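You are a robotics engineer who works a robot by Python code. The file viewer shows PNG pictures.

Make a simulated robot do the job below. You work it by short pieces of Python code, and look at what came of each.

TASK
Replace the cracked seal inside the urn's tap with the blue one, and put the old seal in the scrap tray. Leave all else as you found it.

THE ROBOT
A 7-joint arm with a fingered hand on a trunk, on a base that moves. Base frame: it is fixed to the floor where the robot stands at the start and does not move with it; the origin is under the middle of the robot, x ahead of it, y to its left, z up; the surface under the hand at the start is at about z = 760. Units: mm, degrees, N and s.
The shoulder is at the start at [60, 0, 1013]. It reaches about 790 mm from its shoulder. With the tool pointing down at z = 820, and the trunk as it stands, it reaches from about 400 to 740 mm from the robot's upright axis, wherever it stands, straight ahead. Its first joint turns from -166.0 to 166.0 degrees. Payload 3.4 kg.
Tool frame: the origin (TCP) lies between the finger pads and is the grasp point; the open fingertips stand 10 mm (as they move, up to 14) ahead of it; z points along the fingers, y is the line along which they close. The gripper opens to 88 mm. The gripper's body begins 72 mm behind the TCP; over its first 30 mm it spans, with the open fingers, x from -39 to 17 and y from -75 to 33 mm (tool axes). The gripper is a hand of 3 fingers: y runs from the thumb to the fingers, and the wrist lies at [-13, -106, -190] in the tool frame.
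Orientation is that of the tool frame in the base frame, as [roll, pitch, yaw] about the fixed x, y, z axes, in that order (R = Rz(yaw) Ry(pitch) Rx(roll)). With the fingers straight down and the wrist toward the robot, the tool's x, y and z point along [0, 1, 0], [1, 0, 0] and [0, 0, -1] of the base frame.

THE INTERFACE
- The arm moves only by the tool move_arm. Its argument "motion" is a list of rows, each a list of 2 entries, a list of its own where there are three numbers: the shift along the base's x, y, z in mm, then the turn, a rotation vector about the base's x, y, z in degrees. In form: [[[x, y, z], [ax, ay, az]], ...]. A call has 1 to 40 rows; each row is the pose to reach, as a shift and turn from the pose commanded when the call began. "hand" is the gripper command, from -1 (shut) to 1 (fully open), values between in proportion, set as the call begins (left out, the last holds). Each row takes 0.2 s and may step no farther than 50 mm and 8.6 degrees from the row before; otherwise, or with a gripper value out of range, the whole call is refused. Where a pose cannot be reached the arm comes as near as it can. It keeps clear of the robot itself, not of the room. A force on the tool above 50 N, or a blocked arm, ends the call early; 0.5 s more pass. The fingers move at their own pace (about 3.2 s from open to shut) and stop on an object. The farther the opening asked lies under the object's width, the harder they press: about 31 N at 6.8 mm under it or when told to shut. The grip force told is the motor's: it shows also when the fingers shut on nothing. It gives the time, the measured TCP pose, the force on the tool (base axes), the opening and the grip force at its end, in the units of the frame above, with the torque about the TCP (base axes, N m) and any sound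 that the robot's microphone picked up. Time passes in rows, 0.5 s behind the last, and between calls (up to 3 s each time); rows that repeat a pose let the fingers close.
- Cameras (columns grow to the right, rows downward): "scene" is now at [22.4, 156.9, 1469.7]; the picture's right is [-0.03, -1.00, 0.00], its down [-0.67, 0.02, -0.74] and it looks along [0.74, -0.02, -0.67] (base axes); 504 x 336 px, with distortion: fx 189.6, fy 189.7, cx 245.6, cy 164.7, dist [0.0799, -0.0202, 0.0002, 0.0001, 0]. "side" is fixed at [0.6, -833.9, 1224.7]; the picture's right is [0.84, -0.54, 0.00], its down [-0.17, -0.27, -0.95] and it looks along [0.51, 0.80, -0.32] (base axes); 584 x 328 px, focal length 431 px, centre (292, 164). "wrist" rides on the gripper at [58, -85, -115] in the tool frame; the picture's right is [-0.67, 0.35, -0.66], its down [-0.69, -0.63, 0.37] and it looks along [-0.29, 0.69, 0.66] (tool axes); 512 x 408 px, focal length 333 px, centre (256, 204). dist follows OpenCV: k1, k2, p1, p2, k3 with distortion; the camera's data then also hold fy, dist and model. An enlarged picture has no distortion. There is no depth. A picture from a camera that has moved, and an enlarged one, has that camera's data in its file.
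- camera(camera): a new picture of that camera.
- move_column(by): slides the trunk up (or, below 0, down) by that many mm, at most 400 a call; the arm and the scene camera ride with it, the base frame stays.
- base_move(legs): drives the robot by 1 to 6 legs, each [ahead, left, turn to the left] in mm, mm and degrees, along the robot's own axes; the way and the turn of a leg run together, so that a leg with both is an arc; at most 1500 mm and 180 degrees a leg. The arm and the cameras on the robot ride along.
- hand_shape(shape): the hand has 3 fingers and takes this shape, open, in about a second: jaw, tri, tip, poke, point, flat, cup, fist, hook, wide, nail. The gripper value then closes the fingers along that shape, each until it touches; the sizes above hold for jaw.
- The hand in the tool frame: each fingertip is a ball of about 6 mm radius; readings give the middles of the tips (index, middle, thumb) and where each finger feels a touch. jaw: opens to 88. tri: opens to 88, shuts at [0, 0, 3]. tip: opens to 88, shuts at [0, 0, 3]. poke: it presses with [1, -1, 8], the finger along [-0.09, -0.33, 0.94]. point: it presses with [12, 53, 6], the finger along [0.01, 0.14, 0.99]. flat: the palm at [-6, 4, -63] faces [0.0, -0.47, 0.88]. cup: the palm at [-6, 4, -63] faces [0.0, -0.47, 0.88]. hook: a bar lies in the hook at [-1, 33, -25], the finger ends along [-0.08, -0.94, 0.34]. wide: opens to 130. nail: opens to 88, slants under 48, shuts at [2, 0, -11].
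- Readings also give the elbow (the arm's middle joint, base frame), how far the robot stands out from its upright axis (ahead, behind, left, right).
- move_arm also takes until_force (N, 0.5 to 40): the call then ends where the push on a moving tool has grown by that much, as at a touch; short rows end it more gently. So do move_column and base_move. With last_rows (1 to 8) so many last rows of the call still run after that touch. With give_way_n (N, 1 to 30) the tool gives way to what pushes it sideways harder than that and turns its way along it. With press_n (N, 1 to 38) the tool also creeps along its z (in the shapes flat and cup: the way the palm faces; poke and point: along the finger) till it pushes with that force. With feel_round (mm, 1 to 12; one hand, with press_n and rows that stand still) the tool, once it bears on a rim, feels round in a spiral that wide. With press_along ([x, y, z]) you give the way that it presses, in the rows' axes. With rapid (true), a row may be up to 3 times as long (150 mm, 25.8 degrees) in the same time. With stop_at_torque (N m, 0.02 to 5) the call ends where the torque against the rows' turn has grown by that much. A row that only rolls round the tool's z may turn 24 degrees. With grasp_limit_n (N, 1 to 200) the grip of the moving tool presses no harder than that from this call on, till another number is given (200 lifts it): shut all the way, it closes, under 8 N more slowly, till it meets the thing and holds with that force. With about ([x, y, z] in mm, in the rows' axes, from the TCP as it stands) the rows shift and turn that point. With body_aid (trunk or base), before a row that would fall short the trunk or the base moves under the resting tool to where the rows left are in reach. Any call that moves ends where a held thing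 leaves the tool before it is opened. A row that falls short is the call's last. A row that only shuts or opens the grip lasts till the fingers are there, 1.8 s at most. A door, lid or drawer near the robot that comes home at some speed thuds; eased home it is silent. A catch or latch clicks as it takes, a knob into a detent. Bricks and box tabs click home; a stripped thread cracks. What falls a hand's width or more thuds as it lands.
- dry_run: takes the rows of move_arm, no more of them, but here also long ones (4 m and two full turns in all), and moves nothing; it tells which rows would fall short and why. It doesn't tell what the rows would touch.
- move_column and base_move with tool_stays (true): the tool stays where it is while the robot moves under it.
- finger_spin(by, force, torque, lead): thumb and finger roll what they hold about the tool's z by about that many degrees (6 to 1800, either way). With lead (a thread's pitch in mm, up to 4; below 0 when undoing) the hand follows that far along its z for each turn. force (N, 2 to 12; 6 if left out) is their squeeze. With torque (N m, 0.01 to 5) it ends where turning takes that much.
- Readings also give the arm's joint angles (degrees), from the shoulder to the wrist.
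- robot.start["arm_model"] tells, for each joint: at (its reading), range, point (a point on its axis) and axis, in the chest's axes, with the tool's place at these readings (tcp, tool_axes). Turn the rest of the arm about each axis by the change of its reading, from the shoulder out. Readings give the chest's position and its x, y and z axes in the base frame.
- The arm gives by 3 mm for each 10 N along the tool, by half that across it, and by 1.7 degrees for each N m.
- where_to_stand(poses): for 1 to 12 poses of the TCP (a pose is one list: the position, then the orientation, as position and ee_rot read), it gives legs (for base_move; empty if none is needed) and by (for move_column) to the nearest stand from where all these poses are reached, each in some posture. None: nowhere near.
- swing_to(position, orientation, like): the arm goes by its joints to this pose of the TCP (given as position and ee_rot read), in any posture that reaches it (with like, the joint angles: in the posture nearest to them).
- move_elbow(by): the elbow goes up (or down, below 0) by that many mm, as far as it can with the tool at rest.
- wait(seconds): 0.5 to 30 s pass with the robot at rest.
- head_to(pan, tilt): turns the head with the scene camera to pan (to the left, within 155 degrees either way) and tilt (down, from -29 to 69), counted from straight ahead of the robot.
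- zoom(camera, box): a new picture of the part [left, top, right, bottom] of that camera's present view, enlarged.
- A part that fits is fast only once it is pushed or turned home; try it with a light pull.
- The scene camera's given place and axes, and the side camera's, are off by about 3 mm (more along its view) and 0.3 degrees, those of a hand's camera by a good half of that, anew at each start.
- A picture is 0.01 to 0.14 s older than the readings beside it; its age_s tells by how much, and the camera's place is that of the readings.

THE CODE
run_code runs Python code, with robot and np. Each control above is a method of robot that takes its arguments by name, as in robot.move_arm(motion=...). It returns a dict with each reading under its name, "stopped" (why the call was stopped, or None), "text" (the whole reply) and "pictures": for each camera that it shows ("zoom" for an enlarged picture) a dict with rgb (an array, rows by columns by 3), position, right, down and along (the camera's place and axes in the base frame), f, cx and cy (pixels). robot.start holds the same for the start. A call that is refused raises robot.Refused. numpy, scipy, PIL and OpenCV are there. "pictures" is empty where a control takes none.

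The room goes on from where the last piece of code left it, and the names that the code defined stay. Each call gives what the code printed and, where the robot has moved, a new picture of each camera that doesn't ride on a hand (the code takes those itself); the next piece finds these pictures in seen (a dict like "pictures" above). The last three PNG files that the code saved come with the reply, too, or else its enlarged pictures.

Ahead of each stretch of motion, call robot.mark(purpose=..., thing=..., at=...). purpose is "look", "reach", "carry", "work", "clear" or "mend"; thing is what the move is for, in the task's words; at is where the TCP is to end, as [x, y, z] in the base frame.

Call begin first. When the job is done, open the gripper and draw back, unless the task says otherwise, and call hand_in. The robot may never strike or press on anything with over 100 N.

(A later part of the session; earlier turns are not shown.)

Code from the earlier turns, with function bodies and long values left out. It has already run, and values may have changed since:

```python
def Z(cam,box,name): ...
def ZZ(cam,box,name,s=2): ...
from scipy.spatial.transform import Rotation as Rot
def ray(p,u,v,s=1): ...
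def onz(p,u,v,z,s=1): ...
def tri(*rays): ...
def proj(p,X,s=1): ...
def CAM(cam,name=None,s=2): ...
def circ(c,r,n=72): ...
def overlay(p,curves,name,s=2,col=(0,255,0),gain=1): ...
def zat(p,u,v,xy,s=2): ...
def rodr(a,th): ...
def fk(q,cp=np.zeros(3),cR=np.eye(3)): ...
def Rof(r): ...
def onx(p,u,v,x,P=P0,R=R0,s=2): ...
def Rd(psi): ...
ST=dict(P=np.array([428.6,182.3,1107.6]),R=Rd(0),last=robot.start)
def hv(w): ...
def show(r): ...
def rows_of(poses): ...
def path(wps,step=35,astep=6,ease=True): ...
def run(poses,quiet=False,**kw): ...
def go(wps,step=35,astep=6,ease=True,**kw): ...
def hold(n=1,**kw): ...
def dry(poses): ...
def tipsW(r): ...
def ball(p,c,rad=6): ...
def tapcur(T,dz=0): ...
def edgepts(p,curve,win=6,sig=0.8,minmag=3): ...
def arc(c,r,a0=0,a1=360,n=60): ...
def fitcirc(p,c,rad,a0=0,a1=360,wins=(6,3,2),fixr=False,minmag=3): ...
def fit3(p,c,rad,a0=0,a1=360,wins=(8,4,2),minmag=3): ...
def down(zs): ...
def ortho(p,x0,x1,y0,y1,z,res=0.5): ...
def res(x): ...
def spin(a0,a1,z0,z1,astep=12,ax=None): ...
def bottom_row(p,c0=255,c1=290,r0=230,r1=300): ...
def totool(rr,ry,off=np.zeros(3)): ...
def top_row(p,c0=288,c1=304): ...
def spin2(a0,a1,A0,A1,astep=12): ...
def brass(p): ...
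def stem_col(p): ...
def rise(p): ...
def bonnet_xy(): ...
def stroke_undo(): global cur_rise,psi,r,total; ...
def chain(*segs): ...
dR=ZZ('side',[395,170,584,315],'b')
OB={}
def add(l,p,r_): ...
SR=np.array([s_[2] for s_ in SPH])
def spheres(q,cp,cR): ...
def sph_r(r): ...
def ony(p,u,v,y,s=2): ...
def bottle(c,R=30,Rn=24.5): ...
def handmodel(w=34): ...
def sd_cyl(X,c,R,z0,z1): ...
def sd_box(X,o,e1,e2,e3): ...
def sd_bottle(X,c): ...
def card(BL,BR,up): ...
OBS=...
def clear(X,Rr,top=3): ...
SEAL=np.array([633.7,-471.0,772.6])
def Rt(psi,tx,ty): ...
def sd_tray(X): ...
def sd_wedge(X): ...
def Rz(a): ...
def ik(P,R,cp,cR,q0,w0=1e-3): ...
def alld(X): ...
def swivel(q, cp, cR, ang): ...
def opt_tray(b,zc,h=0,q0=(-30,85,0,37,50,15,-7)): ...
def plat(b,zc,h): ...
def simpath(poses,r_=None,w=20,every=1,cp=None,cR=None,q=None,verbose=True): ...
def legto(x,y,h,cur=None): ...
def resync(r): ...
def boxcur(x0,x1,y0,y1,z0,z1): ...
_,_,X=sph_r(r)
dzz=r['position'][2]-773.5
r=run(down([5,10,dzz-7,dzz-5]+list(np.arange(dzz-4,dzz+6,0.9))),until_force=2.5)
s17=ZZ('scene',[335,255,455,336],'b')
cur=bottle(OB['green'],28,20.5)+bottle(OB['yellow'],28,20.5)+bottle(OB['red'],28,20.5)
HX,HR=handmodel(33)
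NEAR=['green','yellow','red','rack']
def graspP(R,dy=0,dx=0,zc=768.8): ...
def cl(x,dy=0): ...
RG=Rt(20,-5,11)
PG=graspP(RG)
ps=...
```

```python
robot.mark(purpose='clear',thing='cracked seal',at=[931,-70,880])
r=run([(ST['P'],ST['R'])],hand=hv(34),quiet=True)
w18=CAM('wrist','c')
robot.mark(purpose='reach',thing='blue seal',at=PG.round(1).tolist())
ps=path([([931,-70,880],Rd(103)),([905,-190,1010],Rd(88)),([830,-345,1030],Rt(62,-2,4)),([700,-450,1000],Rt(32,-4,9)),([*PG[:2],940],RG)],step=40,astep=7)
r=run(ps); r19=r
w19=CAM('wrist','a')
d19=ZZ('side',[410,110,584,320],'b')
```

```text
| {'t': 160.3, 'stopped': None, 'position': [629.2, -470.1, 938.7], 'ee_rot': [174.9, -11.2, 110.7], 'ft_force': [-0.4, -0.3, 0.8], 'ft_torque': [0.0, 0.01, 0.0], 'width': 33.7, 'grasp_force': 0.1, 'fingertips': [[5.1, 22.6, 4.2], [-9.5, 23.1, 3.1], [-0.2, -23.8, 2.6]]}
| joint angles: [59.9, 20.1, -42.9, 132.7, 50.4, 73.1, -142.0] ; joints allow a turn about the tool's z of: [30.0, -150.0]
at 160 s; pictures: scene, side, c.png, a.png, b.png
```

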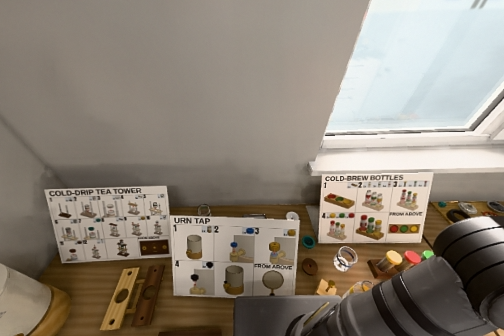

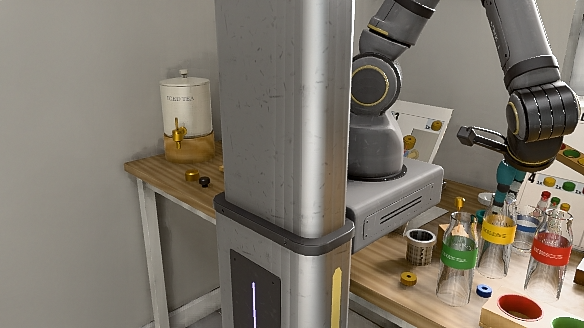

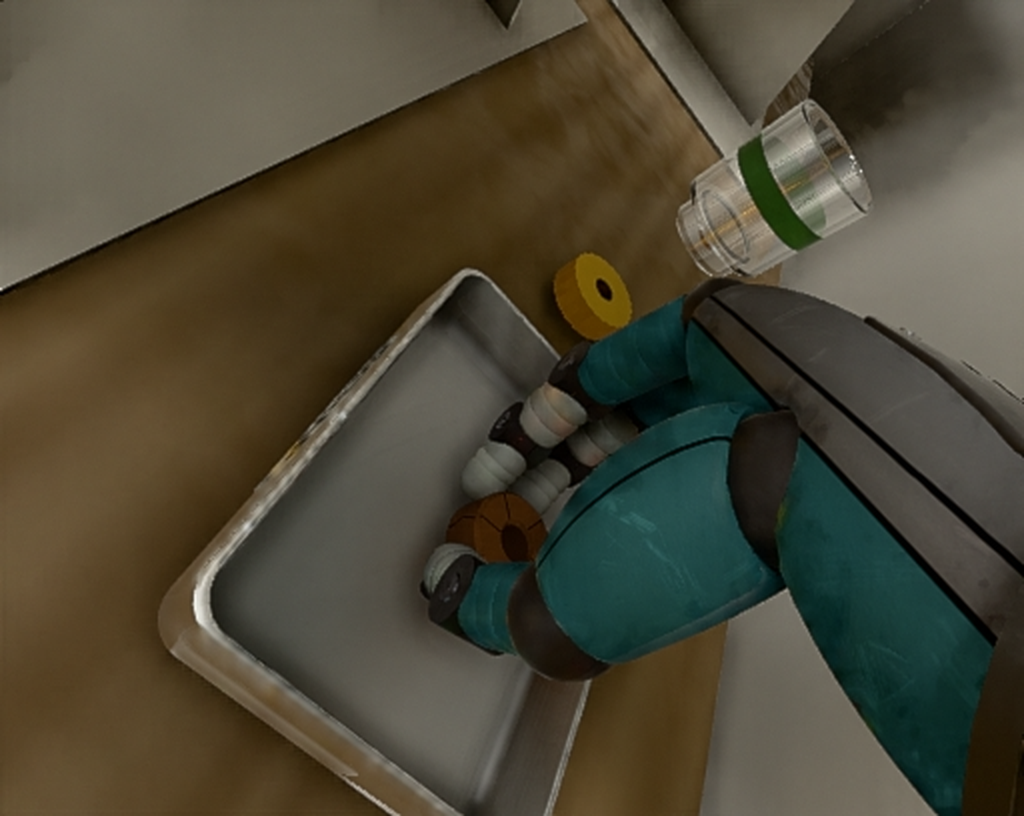

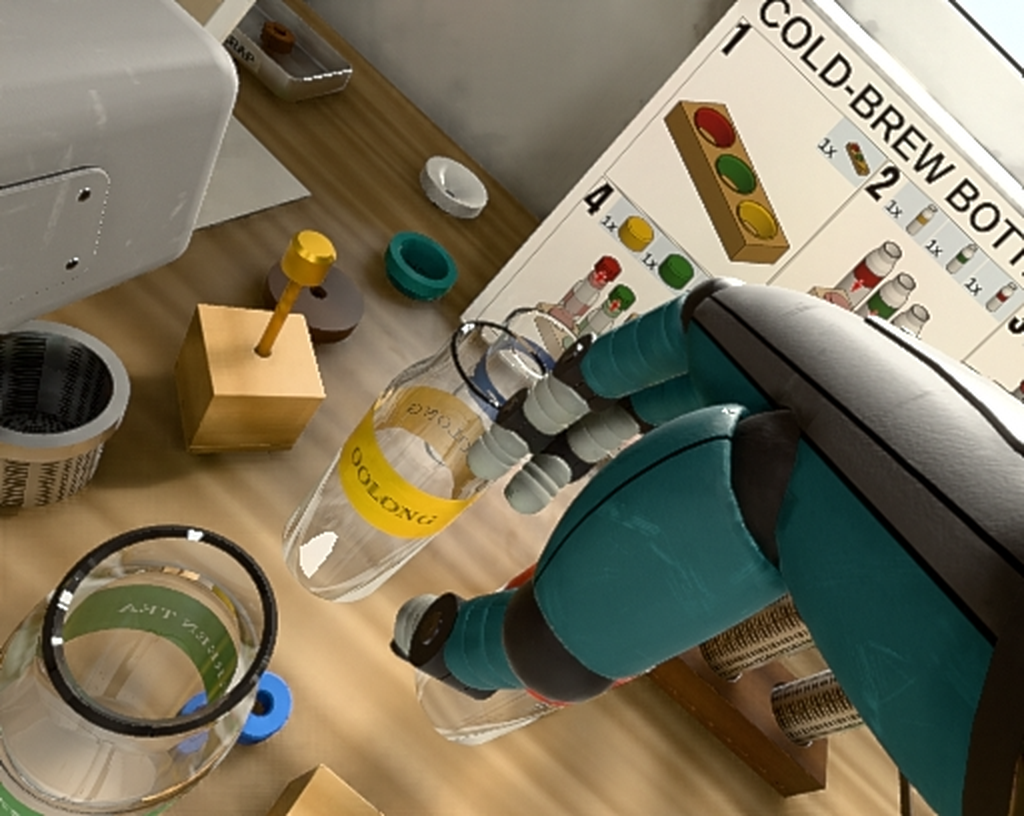

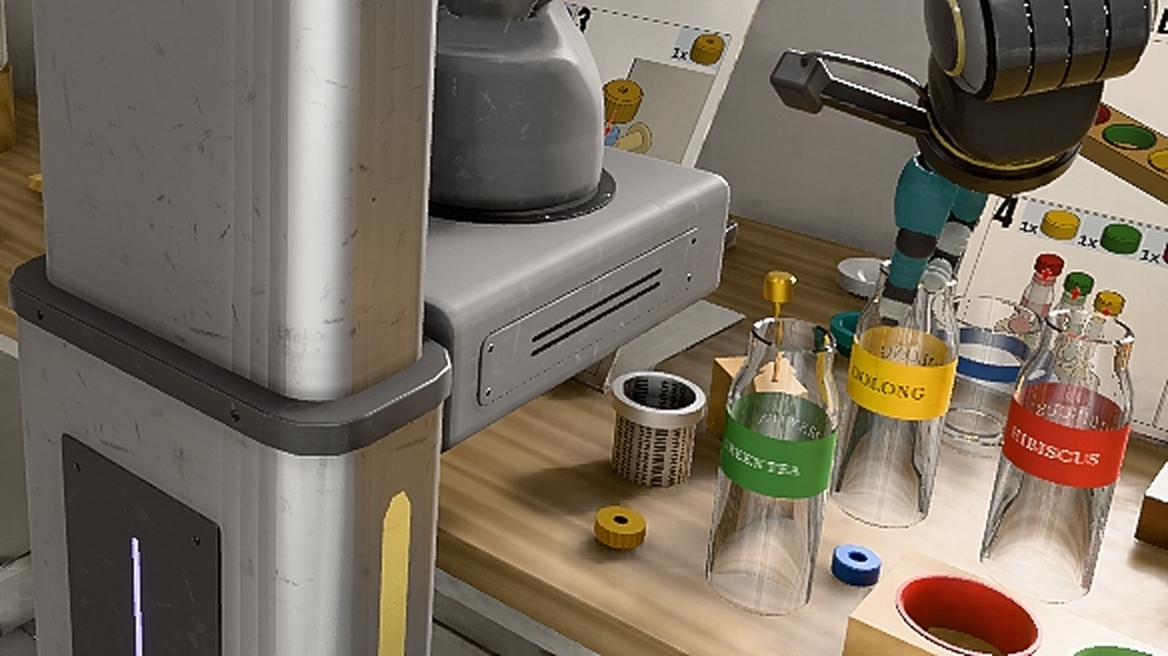

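```python
print(Rot.from_matrix(RG).as_euler('xyz',degrees=True), ST['P'])
wt=ZZ('wrist',[100,0,185,68],'c')
wz19=ZZ('wrist',[0,250,200,408],'a')
print('seal',onz(w19,259,704,772.6,2),'green',onz(w19,160,630,918,2),'yellow',onz(w19,503,368,918,2),'rack',onz(w19,322,764,798.5,2),'pin',onz(w19,313,246,881.5,2))
for n,a,b in (('seal',(259,704),(717,535)),('green',(160,630),(627,214)),('yellow',(503,368),(807,122)),('pin',(313,246),(605,127))): print(n,tri(ray(w19,*a,2),ray(dR,*b,2)))
cur=bottle(OB['green'],28,20.5)+bottle(OB['yellow'],28,20.5)+[circ(SEAL,12),circ(SEAL,5)]
overlay(w19,cur,'a')
dh=ZZ('side',[440,110,584,225],'b')
HX,HR=handmodel(34)
overlay(dh,[ball(dh,np.array(r['position'])+Rof(r)@x,r_) for x,r_ in list(zip(HX,HR))[:29]],'b',gain=1.5)
```

```text
[174.94 -10.99 110.49] [ 633.31 -470.71  940.  ]
seal [ 631.05 -466.65  772.6 ] green [ 572.07 -446.33  918.  ] yellow [ 700.87 -433.16  918.  ] rack [ 626.75 -497.51  798.5 ] pin [ 704.59 -343.72  881.5 ]
seal (array([ 633.33, -468.33,  770.36]), [2.21, 2.21])
green (array([ 574.28, -448.45,  916.38]), [2.94, 2.94])
yellow (array([ 709.36, -433.06,  913.71]), [2.43, 2.43])
pin (array([ 704.6 , -346.16,  882.48]), [1.99, 1.99])
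at 160 s; pictures: c.png, a.png, b.png
```

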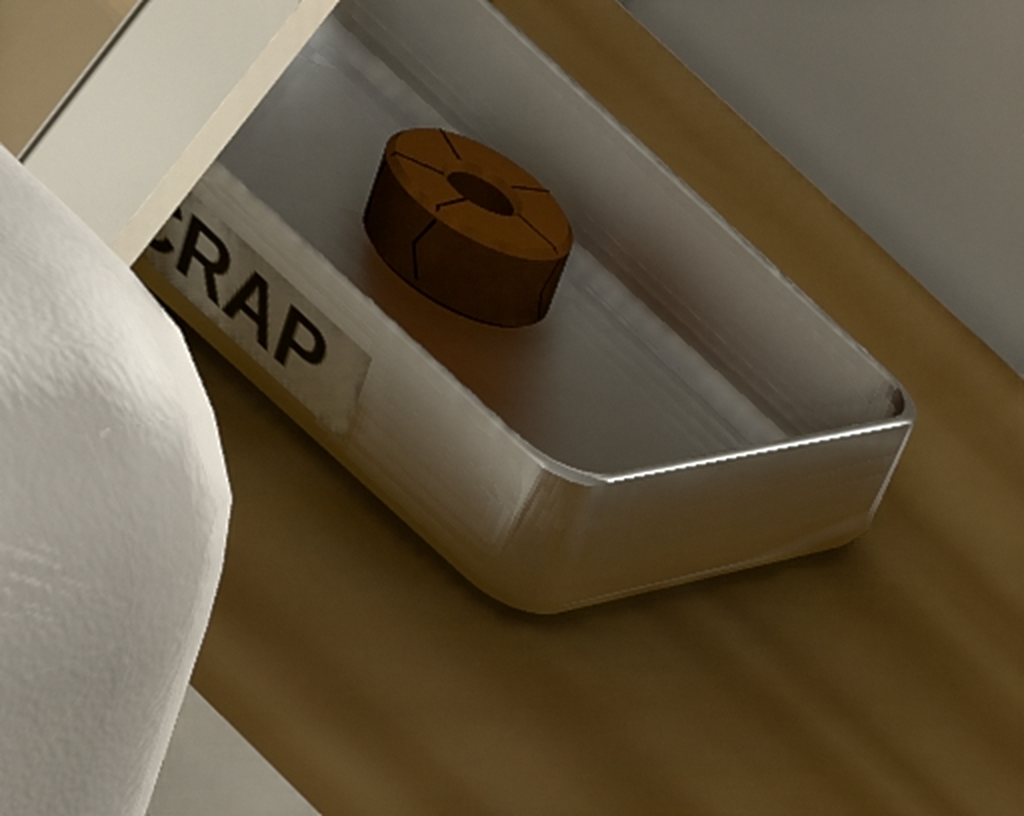

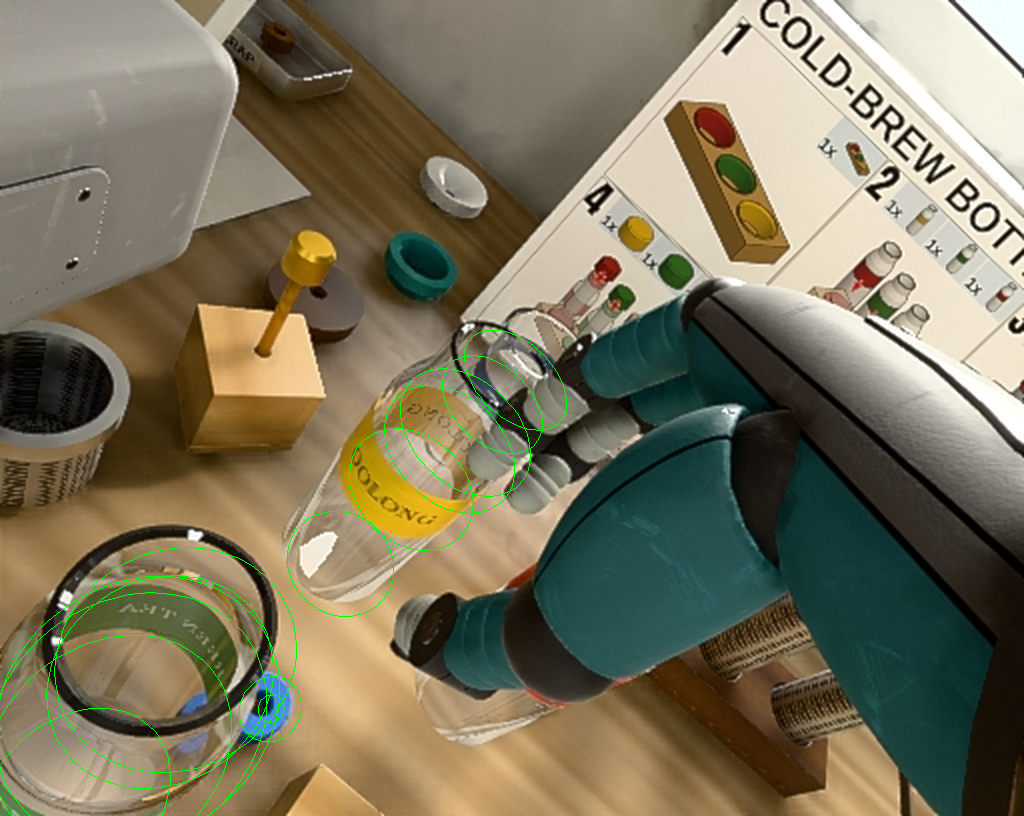

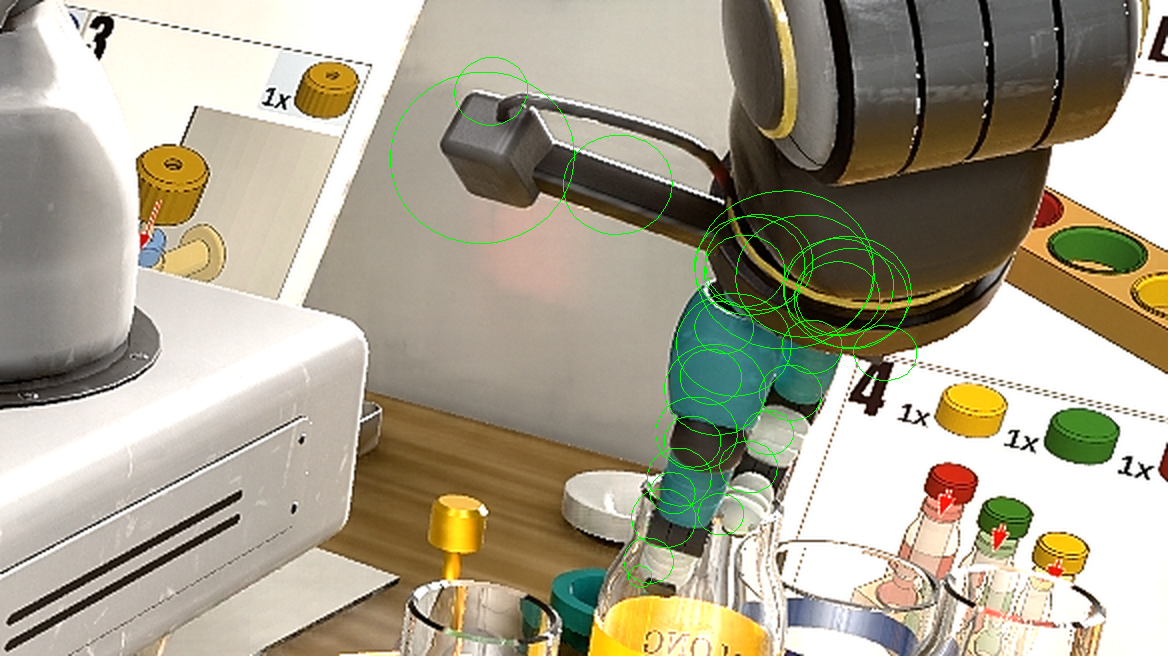

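```python
print(fitcirc(wz19,[572.07,-446.33,918],21.0,wins=(4,2)))
print(fitcirc(wz19,[631.05,-466.65,772.6],11.5,-150,20,wins=(4,2)))
OB0={k:v.copy() for k,v in OB.items()}
OB['green'][:2]=[572.6,-447.2];OB['yellow'][:2]=[701.8,-434.2];OB['red'][:2]+=[-1.5,4.5];SEAL[:2]=[631.7,-467.3]
OBS['rack']=lambda X:sd_box(X,[547.5,-516,760],[79,17.4,0],[54,-245,0],[0,0,38.5])
_hm=handmodel
def handmodel(w=34):
    X,R_=_hm(w); return np.vstack([X,[[22,-72,-124],[32,-79,-124],[44,-86,-124]]]),np.r_[R_,9,9,9]
HX,HR=handmodel(34)
for p_ in (16,18,20,22,24): print(p_,np.round(cl((p_,-5,11)),1))
ST['P']=np.array(r19['position'])+[0.7,0,0.3]
RG=Rt(20.5,-5,11);PG=graspP(RG)
r=go([([*PG[:2],850],RG)],step=22); r20=r
w20=CAM('wrist','a')
d20=ZZ('side',[425,150,584,315],'b')
cur=bottle(OB['green'],28,20.5)+bottle(OB['yellow'],28,20.5)+[circ(SEAL,12),circ(SEAL,5)]
overlay(w20,cur,'c')
print(PG,clear(np.array(r['position'])+HX@Rof(r).T,HR))
```

```text
(array([ 572.14, -446.22,  918.  ]), 21.06, 0.13, 27)
(array([ 631.74, -466.84,  772.6 ]), 11.69, 0.01, 21)
16 [ 7.4 11.3 26.9 14.4]
18 [ 8.3  9.9 28.  13.4]
20 [ 9.3  8.6 28.  12.2]
22 [10.2  7.4 27.9 11.1]
24 [11.2  6.2 27.8 10. ]
| {'t': 162.2, 'stopped': None, 'position': [633.5, -467.7, 849.3], 'ee_rot': [174.9, -11.2, 110.7], 'ft_force': [-0.1, 0.0, 0.0], 'ft_torque': [-0.03, -0.02, -0.01], 'width': 33.7, 'grasp_force': 0.0, 'fingertips': [[5.1, 22.6, 4.2], [-9.5, 23.1, 3.1], [-0.2, -23.8, 2.6]]}
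| joint angles: [67.3, 39.5, -32.9, 130.3, 64.6, 67.8, -157.6] ; joints allow a turn about the tool's z of: [40.0, -150.0]
[ 631.31 -467.01  771.92] [(7.9, 'yellow', 19), (11.5, 'green', 2), (27.4, 'red', 19)]
at 162 s; pictures: scene, side, a.png, b.png, c.png
```

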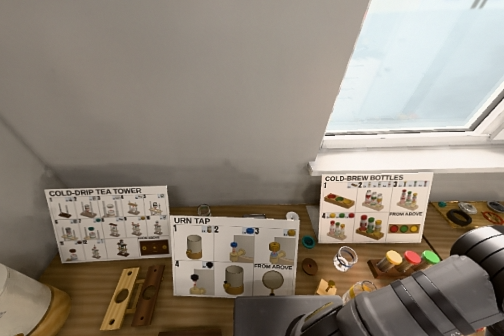

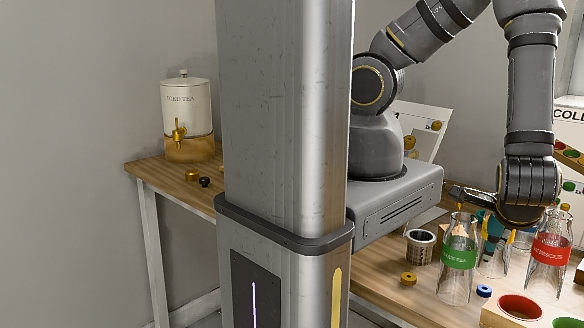

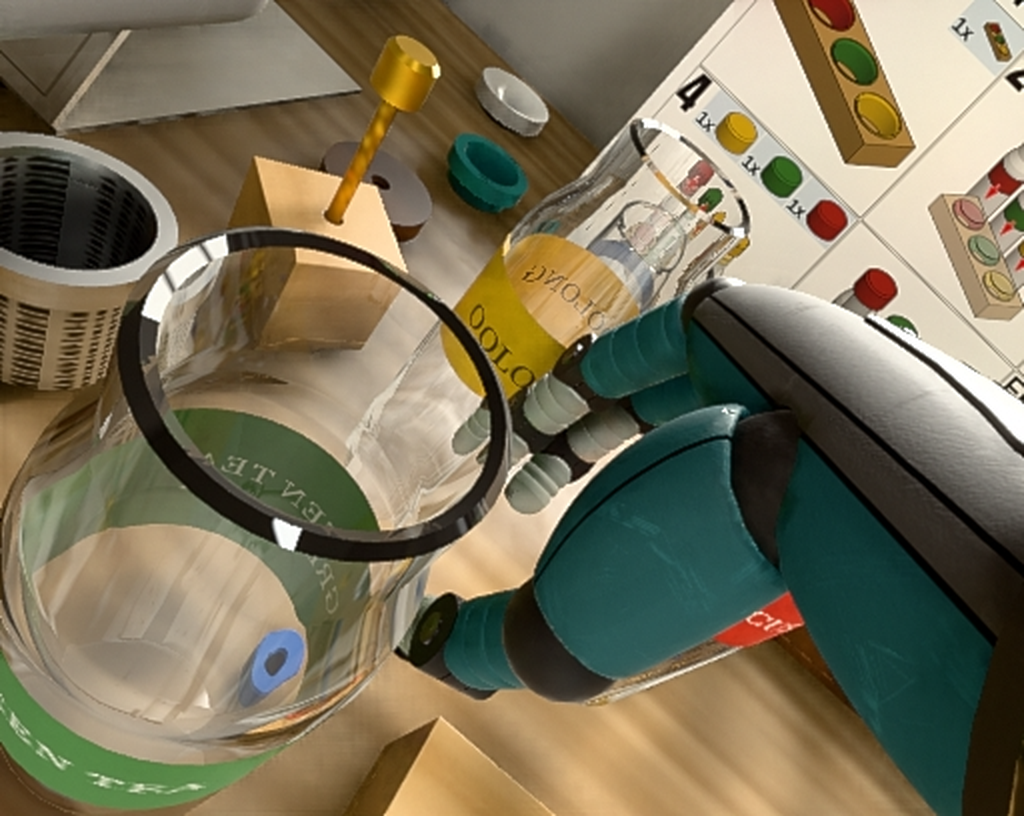

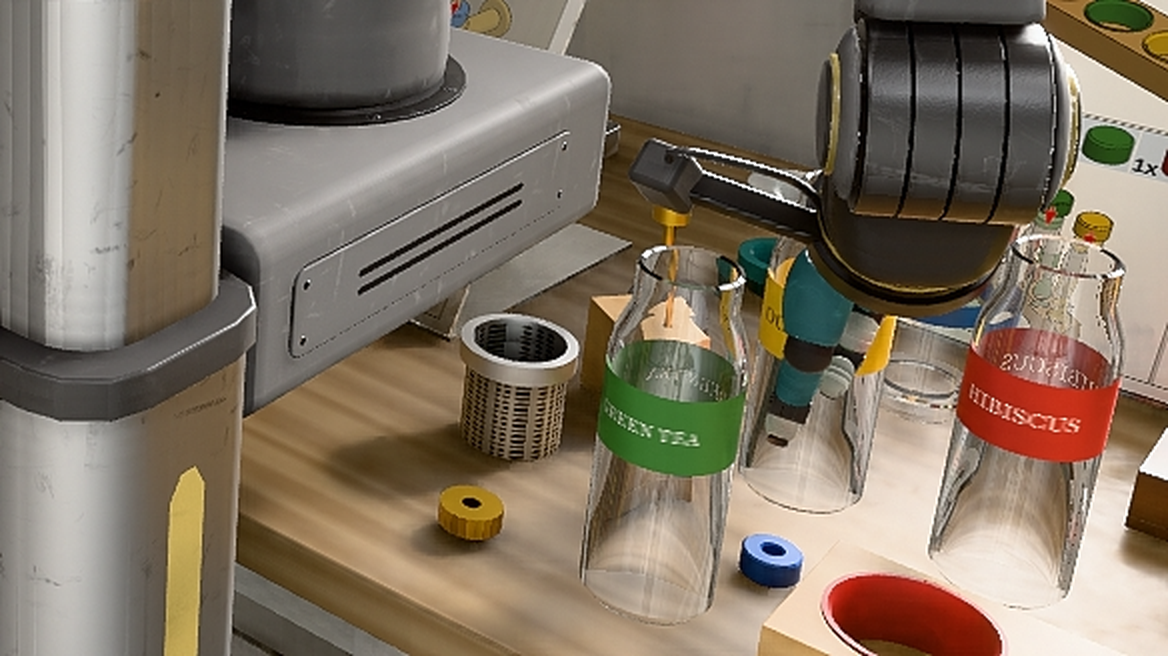

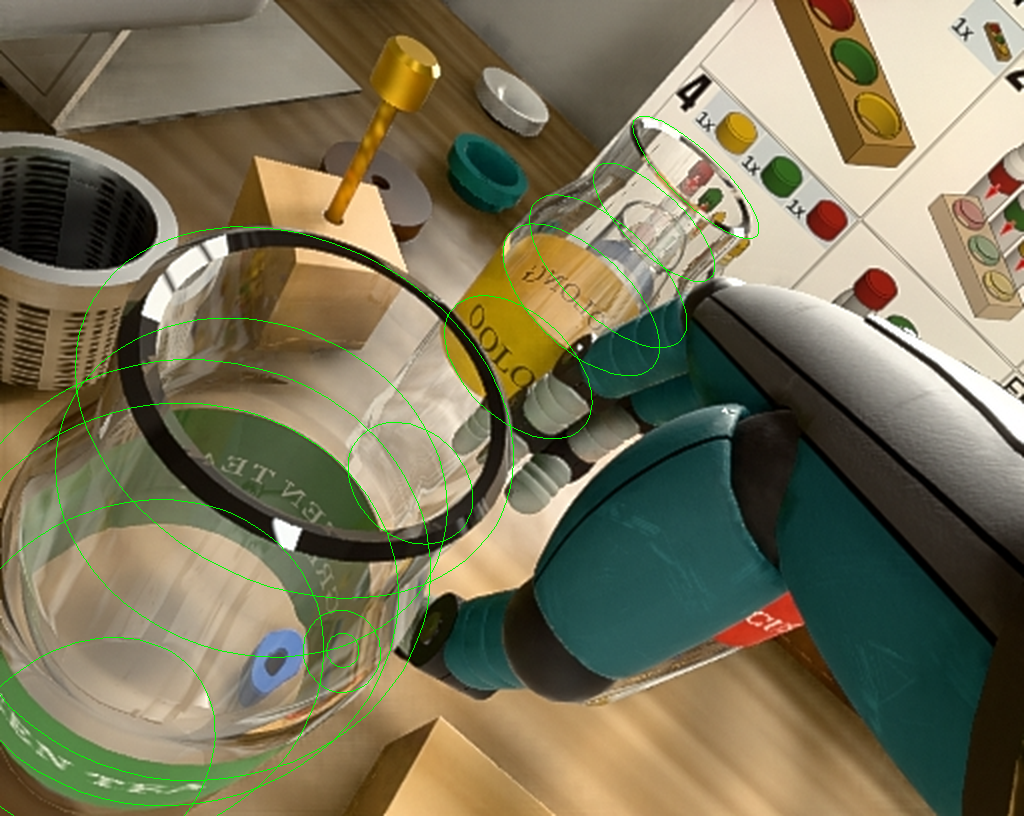

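```python
a=onz(w20,441,716,798.5,2);g=fitcirc(w20,[572.6,-447.2,918],21.0,wins=(4,2));print(a,g,onz(w20,414,57,881.5,2))
d=0.5*((a[:2]-[626.75,-497.51])+(g[0][:2]-[572.14,-446.22]))
true=np.array(r20['position'][:2])-d; print('tcp in w19 frame',true)
corr=0.7*(PG[:2]-true); print(corr)
r=go([[ST['P'][0]+corr[0],ST['P'][1]+corr[1],789]],step=16); r21=r
w21=CAM('wrist','a')
d21=ZZ('side',[452,258,516,306],'b')
print(onz(w21,441,716,798.5,2))
overlay(d21,[ball(d21,c) for c in tipsW(r)]+[circ(SEAL,12.5)],'c')
```

```text
[ 628.99 -497.16  798.5 ] (array([ 572.76, -447.01,  918.  ]), 21.02, 0.18, 30) [ 703.6  -346.81  881.5 ]
tcp in w19 frame [ 632.07 -467.48]
[-0.53  0.33]
| {'t': 163.8, 'stopped': None, 'position': [633.0, -467.1, 788.4], 'ee_rot': [174.8, -11.3, 110.7], 'ft_force': [-0.1, -0.3, -0.1], 'ft_torque': [0.02, 0.0, 0.01], 'width': 33.7, 'grasp_force': 0.1, 'fingertips': [[5.1, 22.6, 4.2], [-9.5, 23.1, 3.1], [-0.2, -23.8, 2.6]]}
| joint angles: [72.3, 52.6, -26.4, 124.8, 72.2, 64.6, -165.1] ; joints allow a turn about the tool's z of: [50.0, -150.0]
[ 592.73 -484.53  798.5 ]
at 164 s; pictures: scene, side, a.png, b.png, c.png
```

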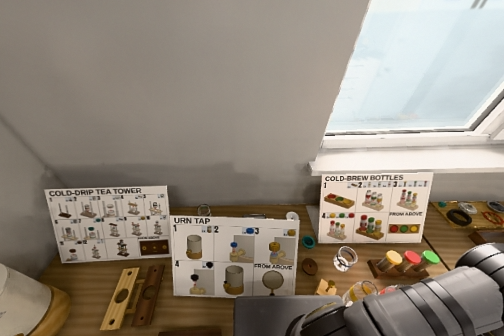

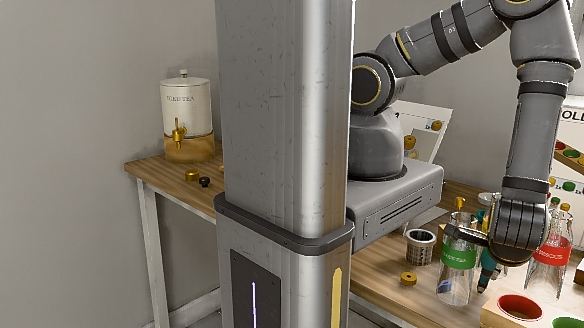

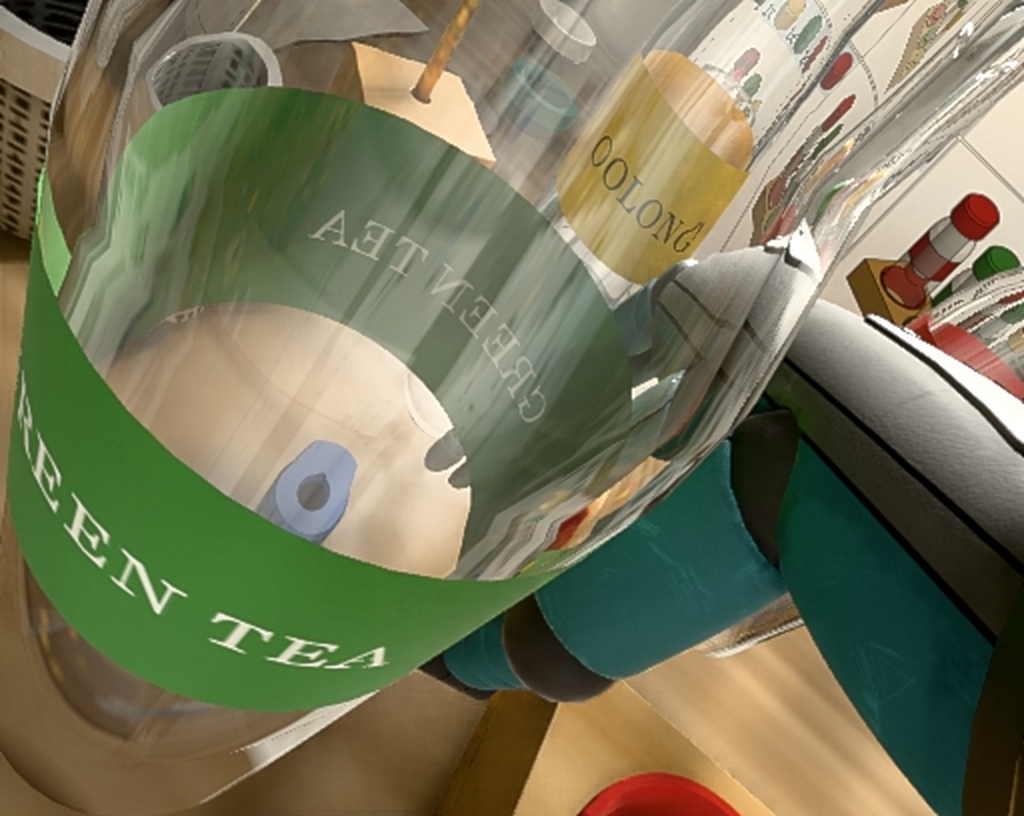

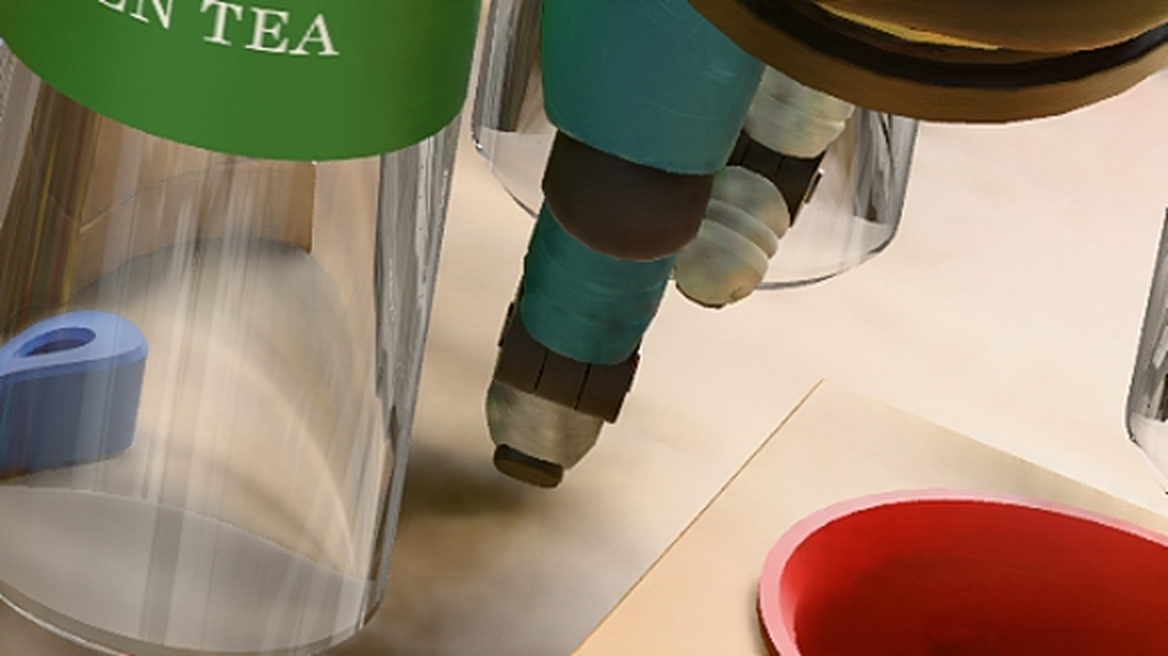

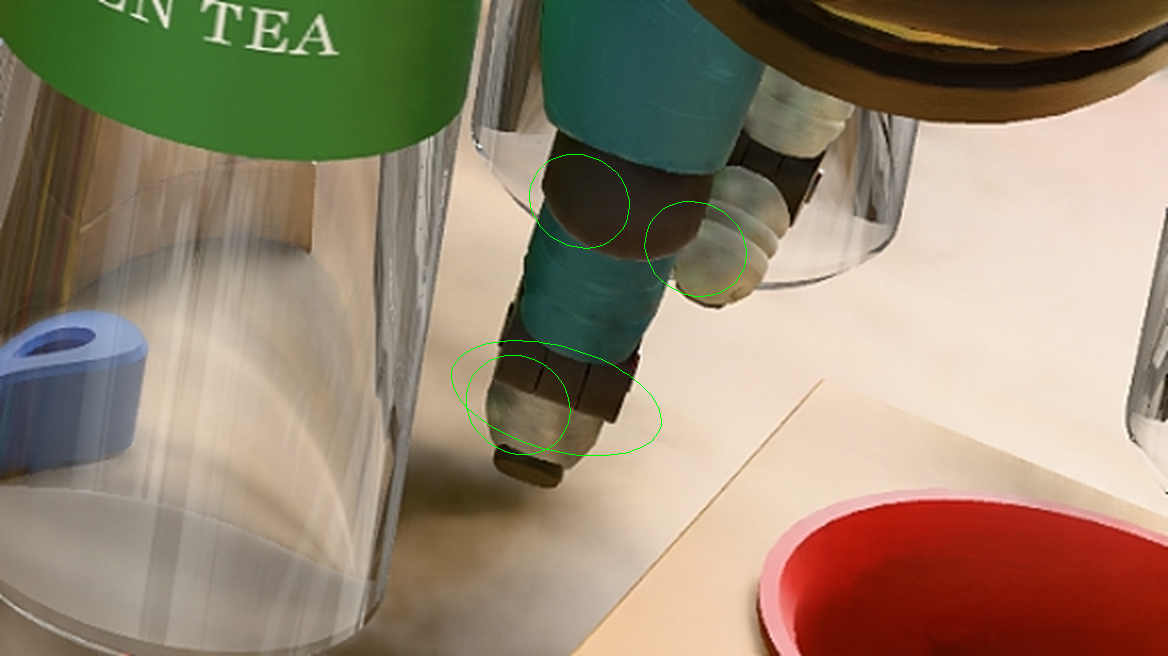

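```python
print(r21['text'])
d22=ZZ('side',[405,245,510,315],'b')
w22=CAM('wrist','a')
d22b=ZZ('side',[395,170,584,315],'c')
print(onz(d21,57,341,772.6,2),onz(w21,313,492,772.6,2),onz(w21,375,490,772.6,2),proj(w21,SEAL,2))
```

```text
t: 163.8
position: [633.0, -467.1, 788.4]
ee_rot: [174.8, -11.3, 110.7]
ft_force: [-0.1, -0.3, -0.1]
ft_torque: [0.02, 0.0, 0.01]
width: 33.7
grasp_force: 0.1
shape: jaw
fingertips: [[5.1, 22.6, 4.2], [-9.5, 23.1, 3.1], [-0.2, -23.8, 2.6]]
joint angles: [72.3, 52.6, -26.4, 124.8, 72.2, 64.6, -165.1]
elbow: [626.1, -465.3, 1247.7]
joints allow a turn about the tool's z of: [50.0, -150.0]
trunk travel left (down, up): [-588.0, 2.0]
robot x, y, heading: [469.3, -275.6, 12.1]
stands out: [275.0, 269.0, 272.0, 336.0]
chest position: [468.7, -276.1, 1114.7]
chest axes: [[0.9777, 0.2101, 0.0008], [-0.2101, 0.9777, 0.0002], [-0.0008, -0.0004, 1.0]]
head pan, tilt: [-1.5, 42.4]
[ 587.62 -424.42  772.6 ] [ 616.09 -433.68  772.6 ] [ 629.86 -440.93  772.6 ] [447.54 571.58]
at 164 s; pictures: b.png, a.png, c.png
```

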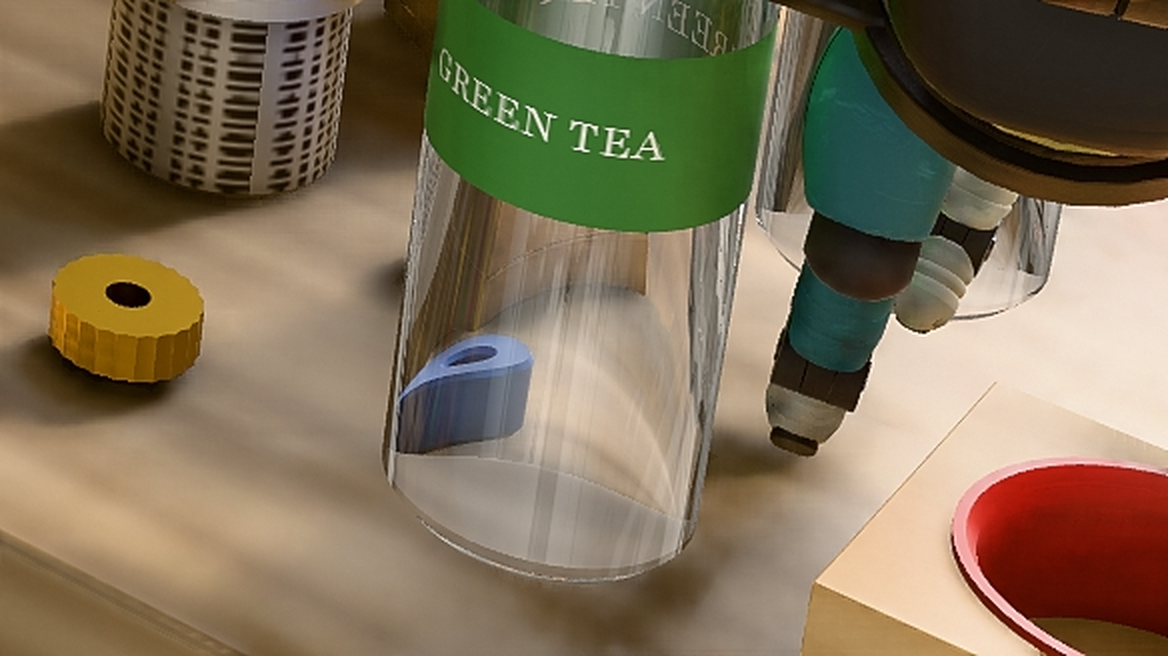

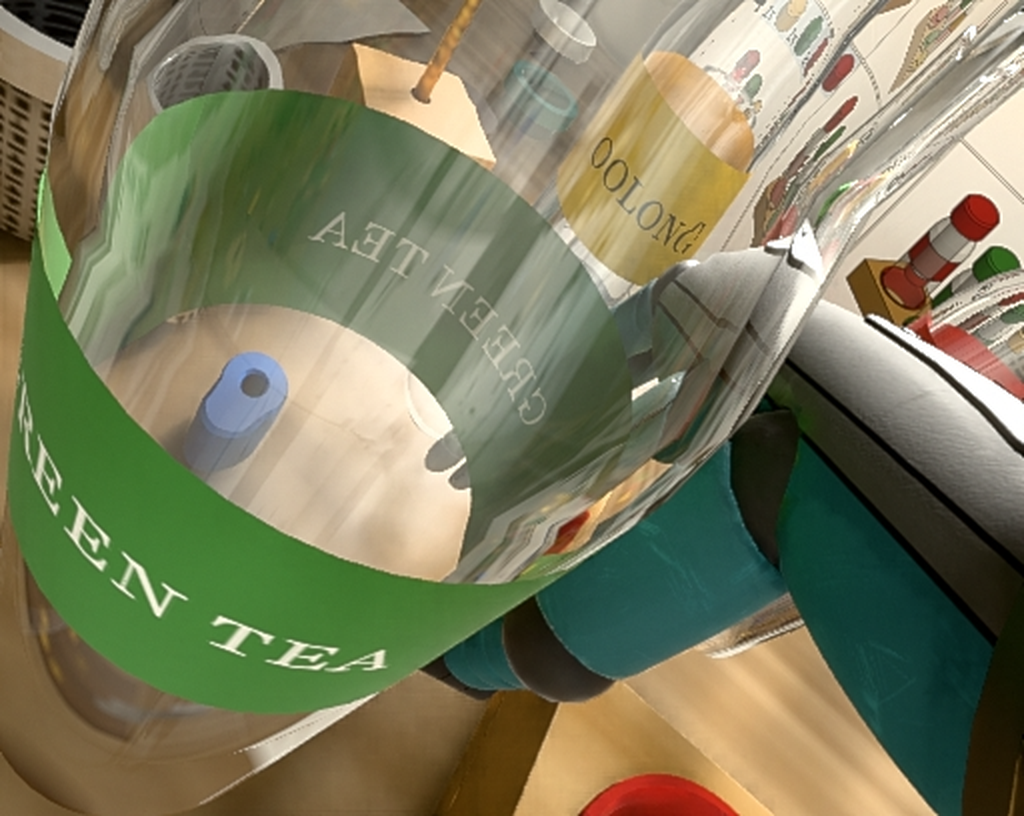

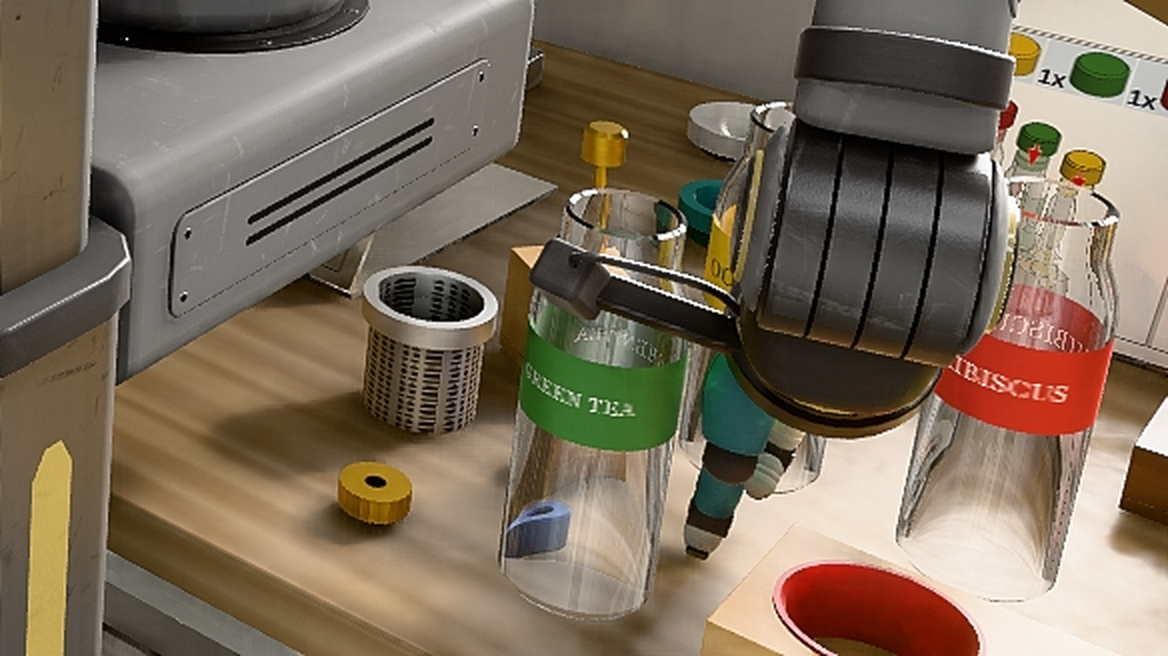

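```python
print(onz(d22,470,262,765,2),onz(d22,400,280,761,2),onz(w22,250,388,772.6,2),onz(w22,290,380,772.6,2))
cpn=np.array(r21['chest position']);cRn=np.array(r21['chest axes']).T
sd_plat=lambda X:sd_box(X,cpn+cRn@[-250,-108,-228],cRn@[422,0,0],cRn@[0,294,0],[0,0,75])
NEAR=['green','yellow','red','rack','filt','pin','nut']
def search(withplat,psis=range(0,360,5),txs=(-8,-4,0,4),tys=(-10,-5,0,5,10)):
    out=[]
    for p_ in psis:
        b=[]
        for tx in txs:
            for ty in tys:
                R=Rt(p_,tx,ty);X=graspP(R)+HX@R.T;c=[(OBS[n](X)-HR).min() for n in NEAR]+([(sd_plat(X)-HR).min()-8] if withplat else [])
                b.append((round(float(min(c)),1),p_,tx,ty,(NEAR+['plat'])[int(np.argmin(c))]))
        z=[x for x in b if x[2]==0 and x[3]==0]
        if max(b)[0]>4: print(max(b),'level:',z[0][0],z[0][4])
SEAL[:2]=[614,-398]
search(True);print();search(False)
```

```text
[ 623.89 -396.    765.  ] [ 612.07 -388.85  761.  ] [ 620.05 -403.88  772.6 ] [ 630.53 -405.74  772.6 ]

(5.8, 305, 4, 0, 'filt') level: 4.4 filt
(7.1, 310, 0, 0, 'filt') level: 7.1 filt
(9.1, 315, -4, 0, 'filt') level: 7.8 green
(9.5, 320, -8, 0, 'green') level: 6.1 green
(10.2, 325, 0, -5, 'green') level: 3.7 green
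(12.9, 330, -8, -5, 'green') level: 0.2 green
(11.4, 335, -8, -10, 'filt') level: -3.2 green
(11.7, 340, -8, -10, 'green') level: -6.3 green
(7.9, 345, -8, -10, 'green') level: -9.1 green
(5.3, 350, 4, -10, 'green') level: -11.3 green
at 164 s; pictures: none, as the robot has not moved
```

```python
SEAL[:2]=[622,-400]
cpT=np.array([72,-25,1114.]);cRT=Rz(12)
for P_,R_,q_ in ((graspP(Rt(325,-4,-4)),Rt(325,-4,-4),[50,80,0,50,0,20,0]),([398,451,897],Rd(-30),[-60,70,0,50,-40,70,100]),([398,451,897],Rd(50),[-45,50,0,90,0,20,0]),([400,351,779],Rd(20),[-45,50,0,110,-60,20,80]),([409,270,779],Rd(10),[-45,50,0,110,-60,20,80])):
    q,e=ik(np.array(P_,float),R_,cpT,cRT,np.array(q_,float));print(q.round(0),round(e,1))
robot.mark(purpose='mend',thing='blue seal',at=[632,-467,965])
r=go([[ST['P'][0],ST['P'][1],965]],step=30)
w23=CAM('wrist','a')
assert not r['stopped']
cur=np.array(r['robot x, y, heading']);mid=cur+[*(Rz(cur[2])@[-205,0,0])[:2],0]
legs=[[-205,0,0],legto(72,-25,cur[2],mid)];print(legs)
robot.mark(purpose='reach',thing='blue seal',at=[622,-400,772])
r=robot.base_move(legs=legs); resync(r); print(r['text']); r24=r
```

```text
[50. 75. -1. 59. -2.  4. -2.] 0.0
[-61.  62.  -2.  57. -36.  73. 116.] 0.0
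[-60.  41. -14.  97.   4.   6.  11.] 0.0
[-87.  63. -40. 109. -31.  -5.  95.] 0.0
[-89.  63. -44. 122. -20. -11.  93.] 0.0
| {'t': 166.1, 'stopped': None, 'position': [631.1, -466.8, 967.2], 'ee_rot': [175.0, -10.9, 111.2], 'ft_force': [-0.4, -0.1, -0.2], 'ft_torque': [0.01, -0.01, -0.05], 'width': 33.7, 'grasp_force': 0.1, 'fingertips': [[5.1, 22.6, 4.2], [-9.5, 23.1, 3.1], [-0.2, -23.8, 2.6]]}
| joint angles: [58.3, 12.4, -43.8, 133.3, 45.0, 73.7, -135.6] ; joints allow a turn about the tool's z of: [30.0, -150.0]
[[-205, 0, 0], [-130.9, 328.3, 0.0]]
t: 169.6
position: [237.4, -214.5, 966.0]
ee_rot: [175.0, -11.0, 110.9]
ft_force: [0.6, -0.1, 0.4]
ft_torque: [0.03, -0.01, 0.0]
width: 33.7
grasp_force: 0.1
shape: jaw
fingertips: [[5.1, 22.6, 4.2], [-9.5, 23.1, 3.1], [-0.2, -23.8, 2.6]]
joint angles: [58.3, 12.6, -43.7, 133.3, 45.2, 73.7, -135.7]
elbow: [178.0, -84.5, 1365.8]
trunk travel left (down, up): [-588.0, 2.0]
robot x, y, heading: [76.5, -20.3, 11.9]
stands out: [274.0, 272.0, 280.0, 344.0]
chest position: [75.5, -22.4, 1113.5]
chest axes: [[0.9784, 0.2067, 0.0007], [-0.2067, 0.9784, 0.0003], [-0.0006, -0.0005, 1.0]]
head pan, tilt: [-1.5, 42.4]
at 170 s; pictures: scene, side, a.png
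```

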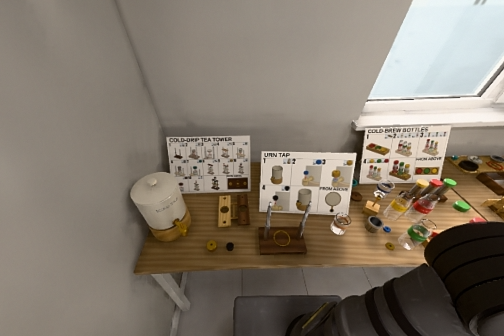

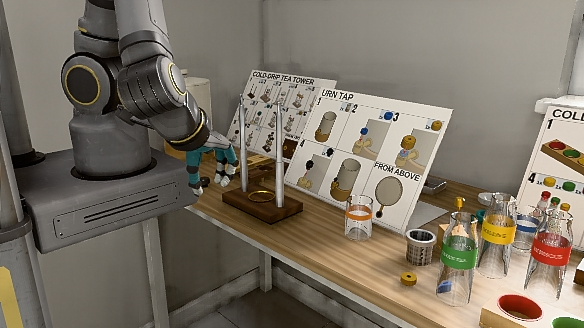

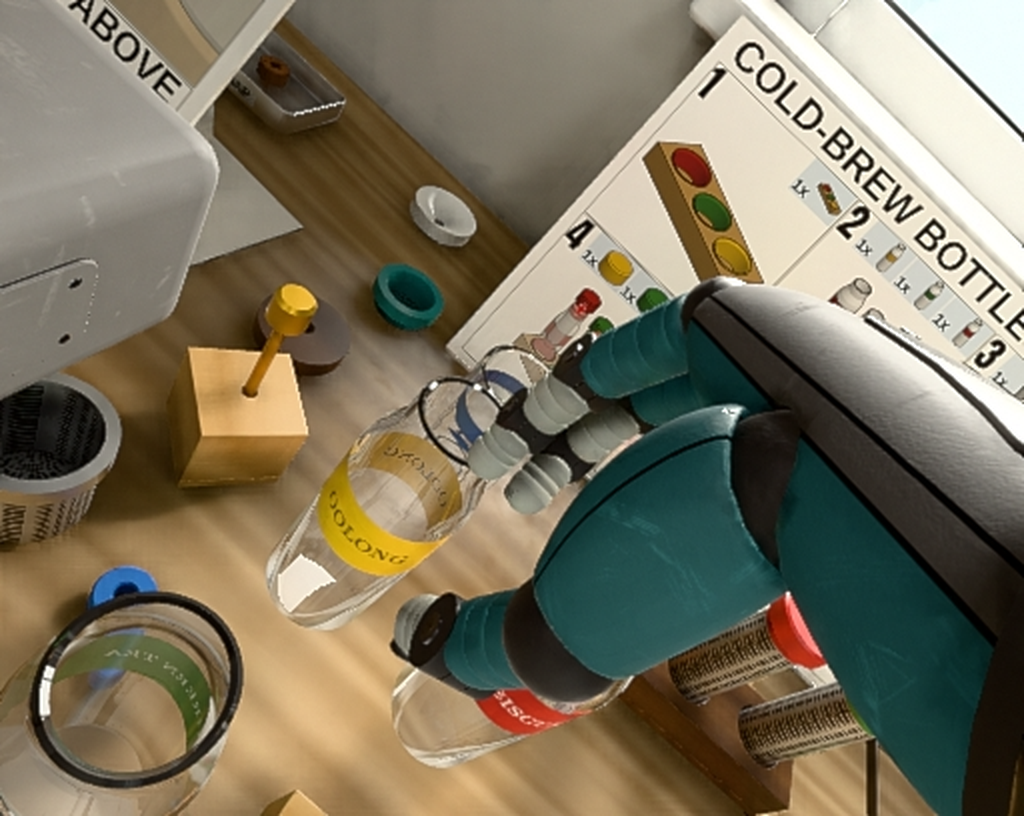

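```python
print('seal',onz(w23,125,594,772.6,2),'green',onz(w23,137,689,918,2),'filt',onz(w23,40,428,818,2),'rack',onz(w23,298,790,798.5,2))
f_=fitcirc(w23,onz(w23,40,428,818,2),28,-170,0,wins=(5,3,2));print(f_)
s24=ZZ('scene',[355,195,440,255],'a')
SEAL[:2]=onz(w23,125,594,772.6,2)[:2]
OB['filt'][:2]=f_[0][:2]
OBS['filt']=lambda X:np.minimum(sd_cyl(X,OB['filt'],29,806,819),sd_cyl(X,OB['filt'],25,700,819))
search(False,range(280,356,4),txs=(-4,0),tys=(-6,-3,0,3))
```

```text
seal [ 627.09 -391.39  772.6 ] green [ 574.07 -445.77  918.  ] filt [ 621.97 -328.94  818.  ] rack [ 628.74 -497.51  798.5 ]
(array([ 621.35, -328.71,  818.  ]), 27.74, 0.12, 46)
(4.1, 312, 0, 3, 'filt') level: 1.8 filt
(6.3, 316, 0, 3, 'filt') level: 3.9 filt
(8.5, 320, 0, 3, 'filt') level: 6.1 filt
(10.3, 324, -4, 3, 'filt') level: 8.3 filt
(9.9, 328, -4, 0, 'filt') level: 9.3 yellow
(9.2, 332, -4, 0, 'green') level: 7.9 yellow
(9.2, 336, -4, -3, 'yellow') level: 5.9 green
(9.0, 340, -4, -6, 'yellow') level: 3.3 green
(9.1, 344, -4, -6, 'yellow') level: -0.7 green
(8.4, 348, -4, -6, 'green') level: -4.5 green
(5.0, 352, -4, -6, 'green') level: -6.8 green
at 170 s; pictures: a.png
```

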